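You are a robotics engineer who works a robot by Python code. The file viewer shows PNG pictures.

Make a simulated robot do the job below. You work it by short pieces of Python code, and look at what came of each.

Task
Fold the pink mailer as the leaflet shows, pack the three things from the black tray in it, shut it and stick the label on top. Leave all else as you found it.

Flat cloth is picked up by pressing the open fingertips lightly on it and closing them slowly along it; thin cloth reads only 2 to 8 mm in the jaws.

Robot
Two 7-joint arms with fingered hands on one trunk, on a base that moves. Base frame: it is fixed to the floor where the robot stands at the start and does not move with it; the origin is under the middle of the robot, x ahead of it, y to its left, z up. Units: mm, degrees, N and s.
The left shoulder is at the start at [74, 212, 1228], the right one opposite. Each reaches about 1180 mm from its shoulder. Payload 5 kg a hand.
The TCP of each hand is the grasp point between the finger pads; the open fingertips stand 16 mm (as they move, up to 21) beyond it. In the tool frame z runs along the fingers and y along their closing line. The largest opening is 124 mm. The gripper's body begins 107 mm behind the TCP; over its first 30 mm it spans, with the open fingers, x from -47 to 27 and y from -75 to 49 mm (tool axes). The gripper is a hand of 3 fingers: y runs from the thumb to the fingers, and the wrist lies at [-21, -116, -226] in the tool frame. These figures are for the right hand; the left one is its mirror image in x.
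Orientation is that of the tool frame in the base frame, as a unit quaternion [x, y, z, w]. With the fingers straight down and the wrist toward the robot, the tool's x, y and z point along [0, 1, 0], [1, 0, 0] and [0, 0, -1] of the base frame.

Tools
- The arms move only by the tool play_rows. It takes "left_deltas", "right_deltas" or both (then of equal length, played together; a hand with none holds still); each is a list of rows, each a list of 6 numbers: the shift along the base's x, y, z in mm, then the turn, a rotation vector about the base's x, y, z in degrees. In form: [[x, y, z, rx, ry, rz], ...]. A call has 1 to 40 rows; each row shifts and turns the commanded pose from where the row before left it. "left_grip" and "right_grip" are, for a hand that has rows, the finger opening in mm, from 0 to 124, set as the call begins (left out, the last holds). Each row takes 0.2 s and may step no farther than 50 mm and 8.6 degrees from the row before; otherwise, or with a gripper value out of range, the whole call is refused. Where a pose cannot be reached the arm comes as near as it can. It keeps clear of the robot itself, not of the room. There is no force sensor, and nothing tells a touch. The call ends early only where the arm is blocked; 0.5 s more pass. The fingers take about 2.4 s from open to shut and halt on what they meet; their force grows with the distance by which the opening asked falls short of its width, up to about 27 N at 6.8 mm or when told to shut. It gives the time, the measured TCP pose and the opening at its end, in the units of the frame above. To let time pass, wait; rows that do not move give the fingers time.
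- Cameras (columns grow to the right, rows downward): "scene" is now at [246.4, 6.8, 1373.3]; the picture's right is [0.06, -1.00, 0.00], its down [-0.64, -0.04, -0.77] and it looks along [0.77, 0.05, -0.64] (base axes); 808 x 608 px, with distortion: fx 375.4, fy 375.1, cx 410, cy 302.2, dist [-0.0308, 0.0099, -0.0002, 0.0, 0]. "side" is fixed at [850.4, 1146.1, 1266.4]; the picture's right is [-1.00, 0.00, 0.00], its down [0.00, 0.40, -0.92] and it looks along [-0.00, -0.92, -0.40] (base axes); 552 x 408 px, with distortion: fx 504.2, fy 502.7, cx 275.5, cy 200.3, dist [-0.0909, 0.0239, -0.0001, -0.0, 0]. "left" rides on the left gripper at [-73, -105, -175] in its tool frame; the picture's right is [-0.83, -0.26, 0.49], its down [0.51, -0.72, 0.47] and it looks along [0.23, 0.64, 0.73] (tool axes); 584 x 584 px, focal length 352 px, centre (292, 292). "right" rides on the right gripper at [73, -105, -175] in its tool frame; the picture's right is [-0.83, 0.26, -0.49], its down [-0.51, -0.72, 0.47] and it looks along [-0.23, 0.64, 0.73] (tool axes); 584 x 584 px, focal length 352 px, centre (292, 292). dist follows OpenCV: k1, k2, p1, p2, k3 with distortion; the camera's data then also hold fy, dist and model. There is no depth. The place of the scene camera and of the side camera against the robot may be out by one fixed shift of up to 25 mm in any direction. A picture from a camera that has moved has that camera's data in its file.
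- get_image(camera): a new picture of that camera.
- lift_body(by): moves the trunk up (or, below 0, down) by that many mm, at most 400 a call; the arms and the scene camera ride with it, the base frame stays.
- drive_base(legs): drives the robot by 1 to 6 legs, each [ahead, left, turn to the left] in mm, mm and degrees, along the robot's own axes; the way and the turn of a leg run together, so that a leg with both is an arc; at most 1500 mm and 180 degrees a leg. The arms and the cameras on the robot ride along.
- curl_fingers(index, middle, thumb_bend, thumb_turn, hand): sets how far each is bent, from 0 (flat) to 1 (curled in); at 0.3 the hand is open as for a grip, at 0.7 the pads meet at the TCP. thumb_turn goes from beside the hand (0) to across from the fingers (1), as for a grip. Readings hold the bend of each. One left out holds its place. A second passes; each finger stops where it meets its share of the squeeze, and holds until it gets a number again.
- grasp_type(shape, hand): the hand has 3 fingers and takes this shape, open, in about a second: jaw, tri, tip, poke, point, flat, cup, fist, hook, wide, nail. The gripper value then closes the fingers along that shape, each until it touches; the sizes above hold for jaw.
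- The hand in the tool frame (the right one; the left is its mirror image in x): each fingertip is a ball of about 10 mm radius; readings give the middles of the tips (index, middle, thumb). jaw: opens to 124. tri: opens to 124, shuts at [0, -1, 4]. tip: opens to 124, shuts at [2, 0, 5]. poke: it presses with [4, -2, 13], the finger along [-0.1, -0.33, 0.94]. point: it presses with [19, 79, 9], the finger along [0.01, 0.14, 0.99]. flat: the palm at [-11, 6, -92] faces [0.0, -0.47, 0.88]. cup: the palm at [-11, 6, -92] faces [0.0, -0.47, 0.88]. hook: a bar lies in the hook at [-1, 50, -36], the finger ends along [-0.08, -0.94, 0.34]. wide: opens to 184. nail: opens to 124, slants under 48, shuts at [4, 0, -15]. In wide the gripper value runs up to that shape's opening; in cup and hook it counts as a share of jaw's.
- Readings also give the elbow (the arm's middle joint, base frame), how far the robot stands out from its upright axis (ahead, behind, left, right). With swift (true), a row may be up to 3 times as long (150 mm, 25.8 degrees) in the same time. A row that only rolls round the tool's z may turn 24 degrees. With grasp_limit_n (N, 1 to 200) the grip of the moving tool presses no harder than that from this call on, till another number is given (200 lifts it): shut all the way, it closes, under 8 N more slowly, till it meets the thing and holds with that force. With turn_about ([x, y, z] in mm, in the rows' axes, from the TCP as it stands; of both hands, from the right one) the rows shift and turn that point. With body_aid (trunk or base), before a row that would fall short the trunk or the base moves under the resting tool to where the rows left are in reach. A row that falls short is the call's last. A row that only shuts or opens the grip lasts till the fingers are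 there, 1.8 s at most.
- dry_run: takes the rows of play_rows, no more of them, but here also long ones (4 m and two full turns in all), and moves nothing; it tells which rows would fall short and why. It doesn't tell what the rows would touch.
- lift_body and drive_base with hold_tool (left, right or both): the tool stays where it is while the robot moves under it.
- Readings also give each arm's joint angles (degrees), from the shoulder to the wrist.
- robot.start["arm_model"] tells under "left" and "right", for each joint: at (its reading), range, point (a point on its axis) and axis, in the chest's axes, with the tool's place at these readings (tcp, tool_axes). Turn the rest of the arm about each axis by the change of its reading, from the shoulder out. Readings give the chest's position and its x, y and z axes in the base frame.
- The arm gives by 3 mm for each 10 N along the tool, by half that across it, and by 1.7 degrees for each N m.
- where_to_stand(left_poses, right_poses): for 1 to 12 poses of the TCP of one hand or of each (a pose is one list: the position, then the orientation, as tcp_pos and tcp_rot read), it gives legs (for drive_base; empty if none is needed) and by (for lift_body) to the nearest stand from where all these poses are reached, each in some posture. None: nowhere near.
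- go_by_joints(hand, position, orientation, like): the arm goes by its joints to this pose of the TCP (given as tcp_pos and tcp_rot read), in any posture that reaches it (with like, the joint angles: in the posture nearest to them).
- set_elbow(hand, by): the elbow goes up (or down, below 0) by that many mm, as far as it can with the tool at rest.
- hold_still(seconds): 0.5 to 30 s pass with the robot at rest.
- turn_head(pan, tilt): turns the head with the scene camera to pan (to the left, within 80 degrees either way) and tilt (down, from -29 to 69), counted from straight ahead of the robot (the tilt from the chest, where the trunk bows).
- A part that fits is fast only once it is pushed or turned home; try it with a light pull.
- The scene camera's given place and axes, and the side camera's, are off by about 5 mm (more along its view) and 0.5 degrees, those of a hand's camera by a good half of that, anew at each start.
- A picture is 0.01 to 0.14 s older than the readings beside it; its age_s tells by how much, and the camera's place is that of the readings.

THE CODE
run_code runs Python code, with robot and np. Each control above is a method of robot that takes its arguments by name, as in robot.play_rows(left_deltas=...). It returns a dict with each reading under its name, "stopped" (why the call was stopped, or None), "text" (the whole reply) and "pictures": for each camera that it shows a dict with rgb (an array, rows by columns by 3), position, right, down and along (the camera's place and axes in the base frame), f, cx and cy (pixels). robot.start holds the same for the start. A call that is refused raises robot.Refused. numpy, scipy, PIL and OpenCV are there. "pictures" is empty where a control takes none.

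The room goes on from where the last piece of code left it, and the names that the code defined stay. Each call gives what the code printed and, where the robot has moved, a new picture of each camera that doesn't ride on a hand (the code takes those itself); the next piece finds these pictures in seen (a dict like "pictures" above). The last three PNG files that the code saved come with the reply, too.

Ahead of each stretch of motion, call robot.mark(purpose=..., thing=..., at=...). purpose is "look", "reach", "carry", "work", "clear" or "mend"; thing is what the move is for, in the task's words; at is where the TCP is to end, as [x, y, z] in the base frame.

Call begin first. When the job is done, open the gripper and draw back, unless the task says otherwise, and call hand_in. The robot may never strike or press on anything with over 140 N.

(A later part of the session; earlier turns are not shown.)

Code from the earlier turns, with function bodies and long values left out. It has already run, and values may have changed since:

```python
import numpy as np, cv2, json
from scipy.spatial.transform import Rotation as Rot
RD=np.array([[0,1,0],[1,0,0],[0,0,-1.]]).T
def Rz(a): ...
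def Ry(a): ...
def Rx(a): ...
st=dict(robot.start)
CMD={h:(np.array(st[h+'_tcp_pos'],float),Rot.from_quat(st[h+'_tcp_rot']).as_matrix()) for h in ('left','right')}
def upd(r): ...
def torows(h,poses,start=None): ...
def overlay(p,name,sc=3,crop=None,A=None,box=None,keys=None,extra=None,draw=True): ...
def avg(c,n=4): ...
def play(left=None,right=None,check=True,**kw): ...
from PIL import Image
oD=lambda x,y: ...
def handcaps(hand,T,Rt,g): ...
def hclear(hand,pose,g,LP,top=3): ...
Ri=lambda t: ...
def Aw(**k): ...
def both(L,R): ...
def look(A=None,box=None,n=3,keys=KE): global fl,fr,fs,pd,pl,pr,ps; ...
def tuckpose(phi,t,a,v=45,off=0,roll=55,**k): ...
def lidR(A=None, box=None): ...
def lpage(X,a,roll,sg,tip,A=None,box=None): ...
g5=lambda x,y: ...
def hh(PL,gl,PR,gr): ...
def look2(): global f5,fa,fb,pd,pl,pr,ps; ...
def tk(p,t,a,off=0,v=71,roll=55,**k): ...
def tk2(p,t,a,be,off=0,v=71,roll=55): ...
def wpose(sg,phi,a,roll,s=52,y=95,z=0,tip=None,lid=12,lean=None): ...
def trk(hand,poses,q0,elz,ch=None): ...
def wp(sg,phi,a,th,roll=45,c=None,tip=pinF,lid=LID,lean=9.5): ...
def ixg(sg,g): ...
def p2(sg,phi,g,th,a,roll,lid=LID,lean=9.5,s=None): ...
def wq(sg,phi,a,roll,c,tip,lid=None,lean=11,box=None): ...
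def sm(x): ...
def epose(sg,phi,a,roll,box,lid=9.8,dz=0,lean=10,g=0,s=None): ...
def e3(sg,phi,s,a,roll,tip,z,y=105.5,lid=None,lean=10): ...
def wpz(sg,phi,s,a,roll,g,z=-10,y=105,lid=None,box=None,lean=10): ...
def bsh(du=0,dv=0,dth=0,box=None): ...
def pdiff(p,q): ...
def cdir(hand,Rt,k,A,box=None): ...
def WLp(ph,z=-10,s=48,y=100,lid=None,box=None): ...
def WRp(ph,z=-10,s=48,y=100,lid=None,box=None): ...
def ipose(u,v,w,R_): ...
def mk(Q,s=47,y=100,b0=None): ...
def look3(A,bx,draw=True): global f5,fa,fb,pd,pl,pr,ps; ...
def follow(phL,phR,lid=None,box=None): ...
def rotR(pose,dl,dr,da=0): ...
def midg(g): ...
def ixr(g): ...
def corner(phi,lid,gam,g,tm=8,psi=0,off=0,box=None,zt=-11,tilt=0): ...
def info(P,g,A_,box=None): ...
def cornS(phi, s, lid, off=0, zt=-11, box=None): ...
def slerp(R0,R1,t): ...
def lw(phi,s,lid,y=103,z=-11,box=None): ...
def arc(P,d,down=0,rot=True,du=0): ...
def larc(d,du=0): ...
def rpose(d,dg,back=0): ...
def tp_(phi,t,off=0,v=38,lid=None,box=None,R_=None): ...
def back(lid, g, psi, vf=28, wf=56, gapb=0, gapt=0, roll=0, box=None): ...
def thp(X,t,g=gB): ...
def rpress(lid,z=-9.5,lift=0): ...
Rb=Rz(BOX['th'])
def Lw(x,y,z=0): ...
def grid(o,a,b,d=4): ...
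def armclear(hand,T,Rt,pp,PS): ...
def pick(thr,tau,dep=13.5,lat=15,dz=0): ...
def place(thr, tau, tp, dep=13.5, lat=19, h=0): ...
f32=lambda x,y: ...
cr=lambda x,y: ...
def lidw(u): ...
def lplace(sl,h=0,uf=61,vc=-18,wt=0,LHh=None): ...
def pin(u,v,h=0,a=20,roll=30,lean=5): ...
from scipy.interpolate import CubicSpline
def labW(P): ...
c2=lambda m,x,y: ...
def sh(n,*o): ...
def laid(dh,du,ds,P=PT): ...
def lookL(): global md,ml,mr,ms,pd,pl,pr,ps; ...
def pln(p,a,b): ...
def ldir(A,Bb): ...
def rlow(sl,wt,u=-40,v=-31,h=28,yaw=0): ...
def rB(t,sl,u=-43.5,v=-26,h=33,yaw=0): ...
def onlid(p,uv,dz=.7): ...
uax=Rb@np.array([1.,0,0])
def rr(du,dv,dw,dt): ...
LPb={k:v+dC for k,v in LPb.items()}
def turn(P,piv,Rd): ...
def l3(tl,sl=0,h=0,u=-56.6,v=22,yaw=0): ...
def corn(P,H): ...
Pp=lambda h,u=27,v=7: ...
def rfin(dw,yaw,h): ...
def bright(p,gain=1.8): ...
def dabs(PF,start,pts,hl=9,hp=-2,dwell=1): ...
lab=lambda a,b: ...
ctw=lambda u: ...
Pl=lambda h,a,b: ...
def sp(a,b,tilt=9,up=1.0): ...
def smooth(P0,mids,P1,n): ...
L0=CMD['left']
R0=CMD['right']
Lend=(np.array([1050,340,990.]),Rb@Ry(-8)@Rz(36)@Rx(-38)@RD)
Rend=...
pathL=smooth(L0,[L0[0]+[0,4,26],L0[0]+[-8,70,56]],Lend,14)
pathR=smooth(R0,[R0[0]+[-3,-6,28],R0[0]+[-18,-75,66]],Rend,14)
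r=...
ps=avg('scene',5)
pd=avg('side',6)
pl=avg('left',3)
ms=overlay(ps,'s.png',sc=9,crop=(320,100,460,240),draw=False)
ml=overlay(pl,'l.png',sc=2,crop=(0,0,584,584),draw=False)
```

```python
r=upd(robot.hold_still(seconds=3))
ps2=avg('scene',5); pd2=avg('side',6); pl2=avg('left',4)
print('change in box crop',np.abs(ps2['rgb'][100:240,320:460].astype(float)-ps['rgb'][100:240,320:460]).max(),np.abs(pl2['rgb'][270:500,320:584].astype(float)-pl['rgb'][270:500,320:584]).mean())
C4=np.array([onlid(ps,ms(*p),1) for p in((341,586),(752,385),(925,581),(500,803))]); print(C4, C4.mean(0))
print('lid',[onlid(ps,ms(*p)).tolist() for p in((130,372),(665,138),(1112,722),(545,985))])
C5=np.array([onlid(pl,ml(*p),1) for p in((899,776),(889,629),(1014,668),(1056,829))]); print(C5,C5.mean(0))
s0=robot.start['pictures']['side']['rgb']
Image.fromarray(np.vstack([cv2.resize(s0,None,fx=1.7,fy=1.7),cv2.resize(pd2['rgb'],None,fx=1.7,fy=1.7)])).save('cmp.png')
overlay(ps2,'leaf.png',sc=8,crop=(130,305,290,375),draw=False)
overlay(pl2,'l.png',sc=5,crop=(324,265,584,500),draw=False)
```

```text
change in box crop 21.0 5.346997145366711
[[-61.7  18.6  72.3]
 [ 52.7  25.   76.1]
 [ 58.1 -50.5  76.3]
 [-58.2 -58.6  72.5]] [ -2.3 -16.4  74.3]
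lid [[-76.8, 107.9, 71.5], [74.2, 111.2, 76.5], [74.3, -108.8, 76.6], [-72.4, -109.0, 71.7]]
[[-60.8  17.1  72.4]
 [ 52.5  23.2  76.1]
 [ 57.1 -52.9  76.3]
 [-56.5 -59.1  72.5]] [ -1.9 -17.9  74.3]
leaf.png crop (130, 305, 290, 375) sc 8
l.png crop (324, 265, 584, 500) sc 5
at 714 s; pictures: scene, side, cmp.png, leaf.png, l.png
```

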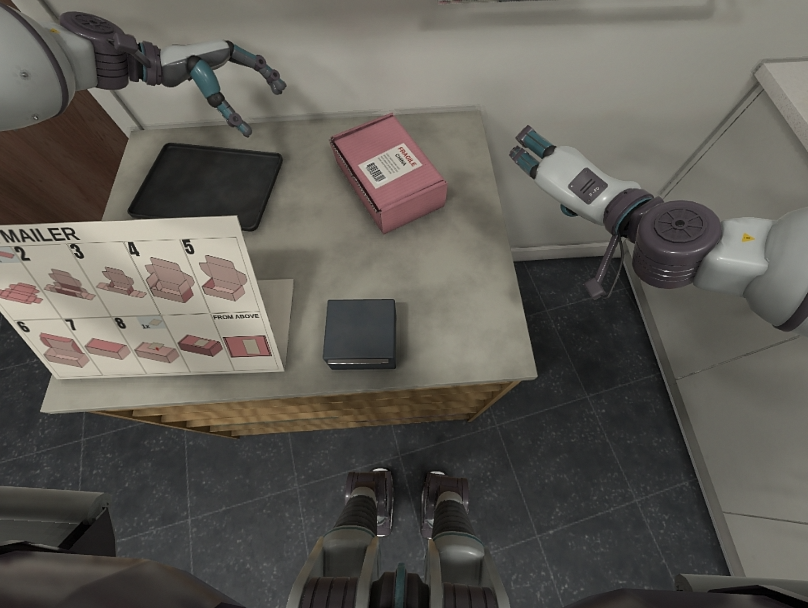

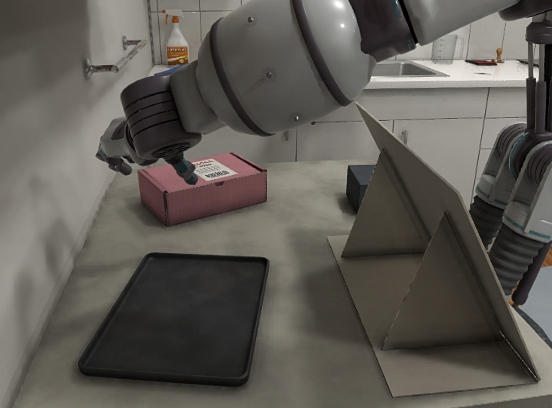

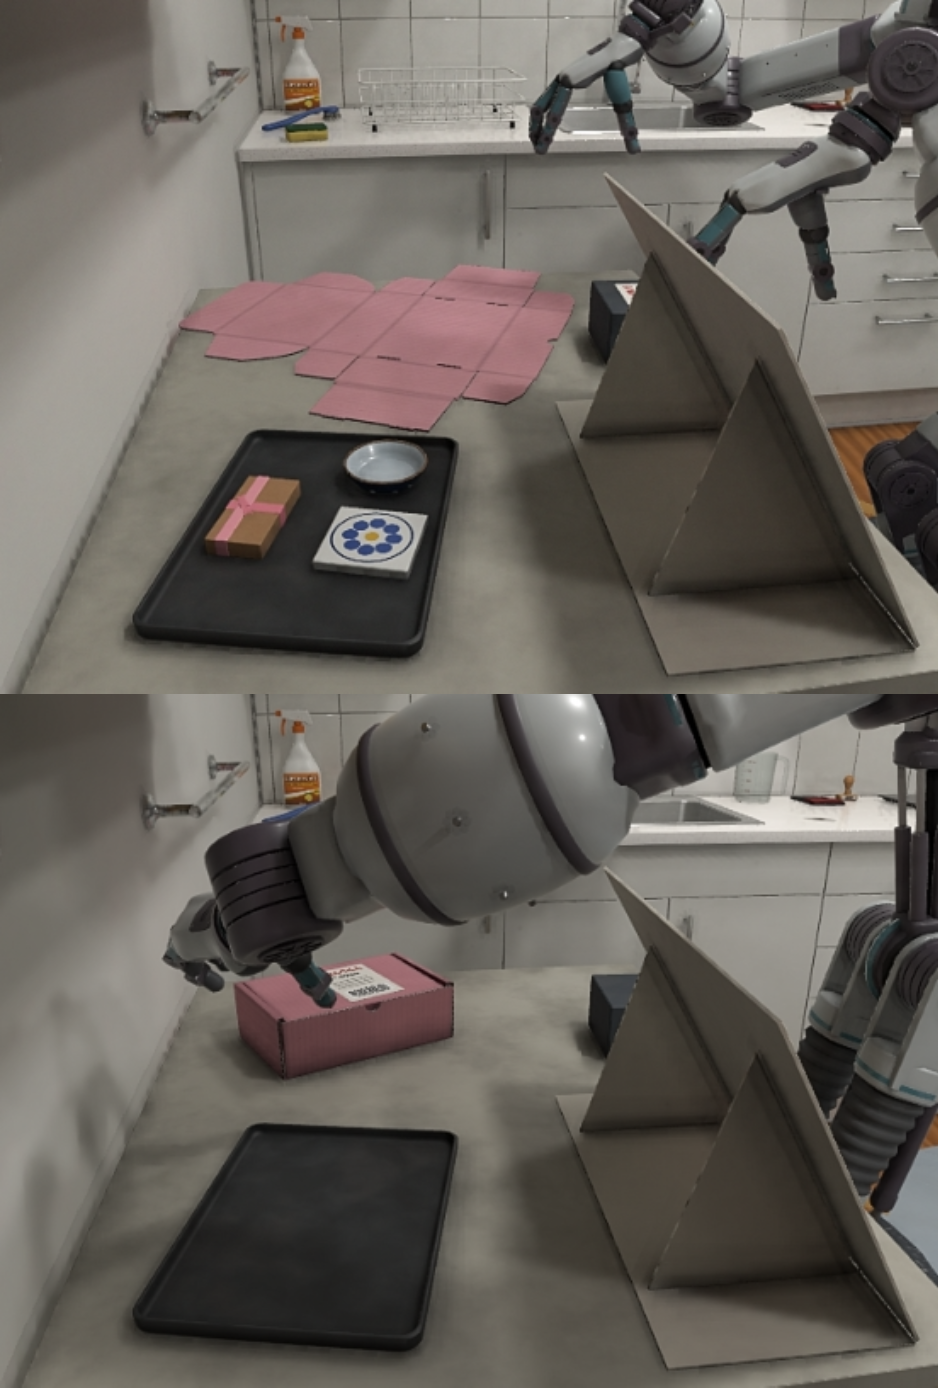

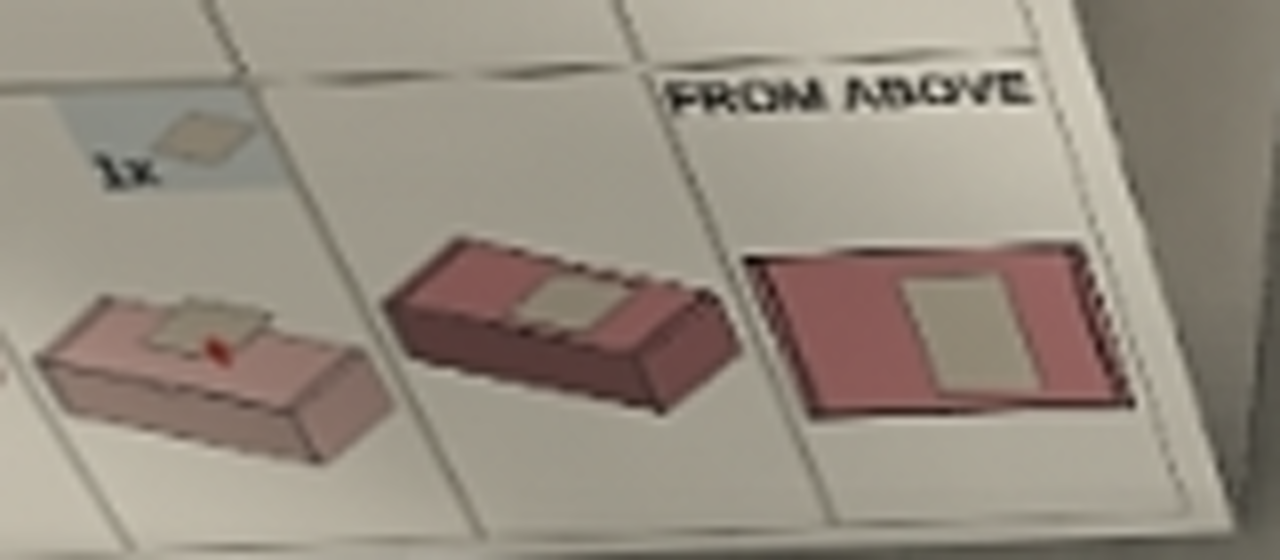

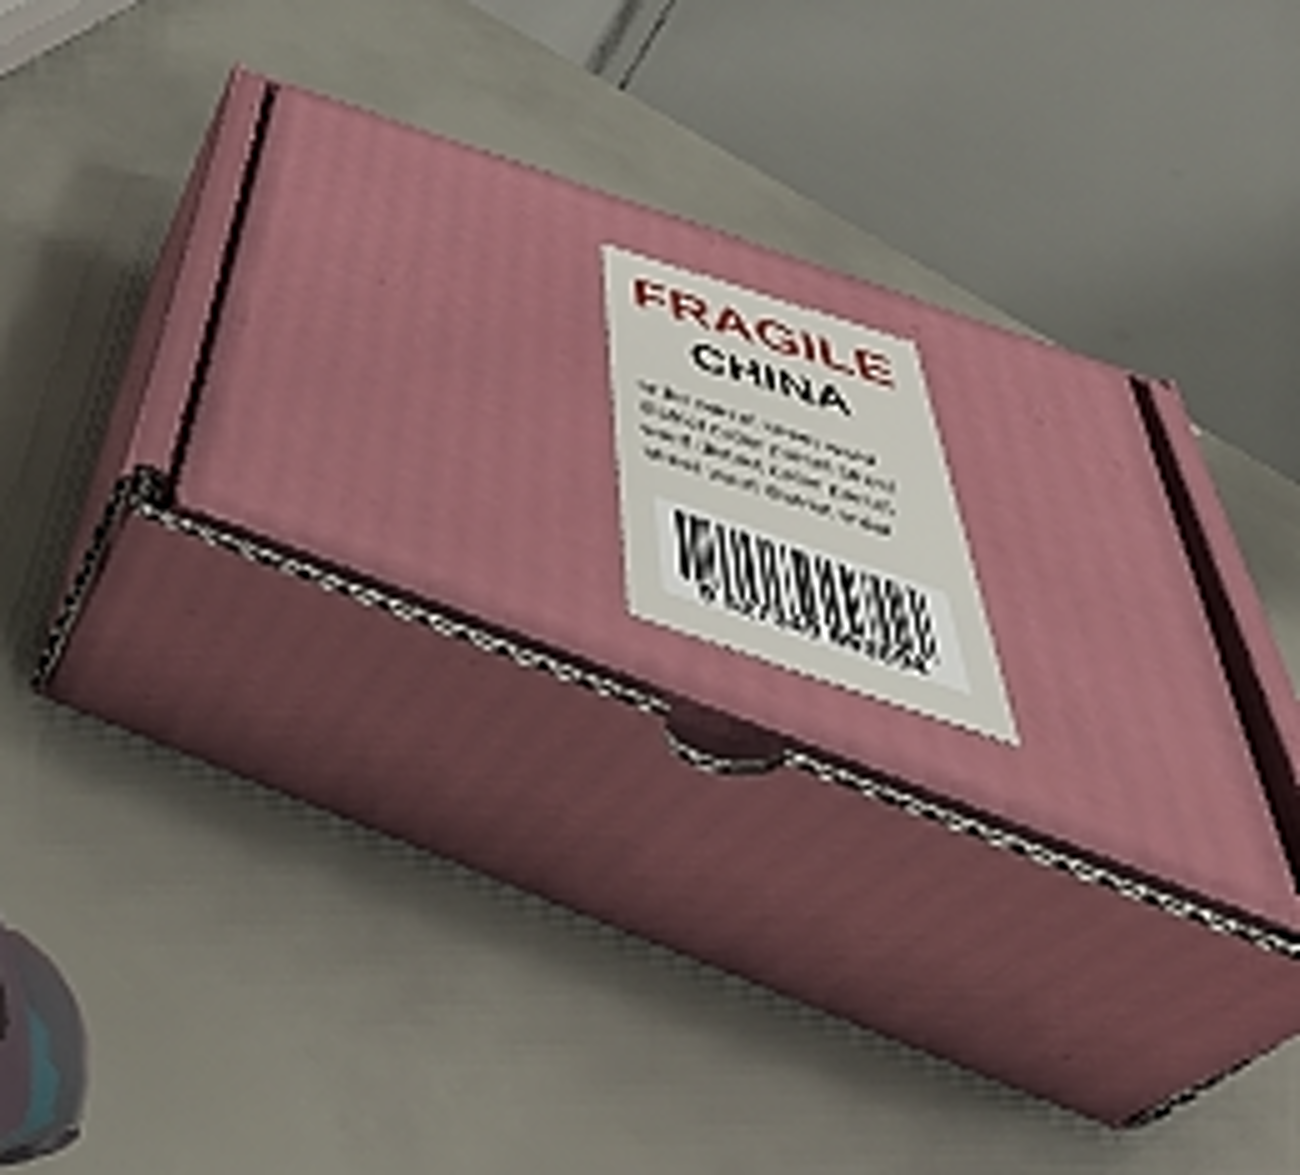

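Request:
hand_in()

```text
Handed in.
```

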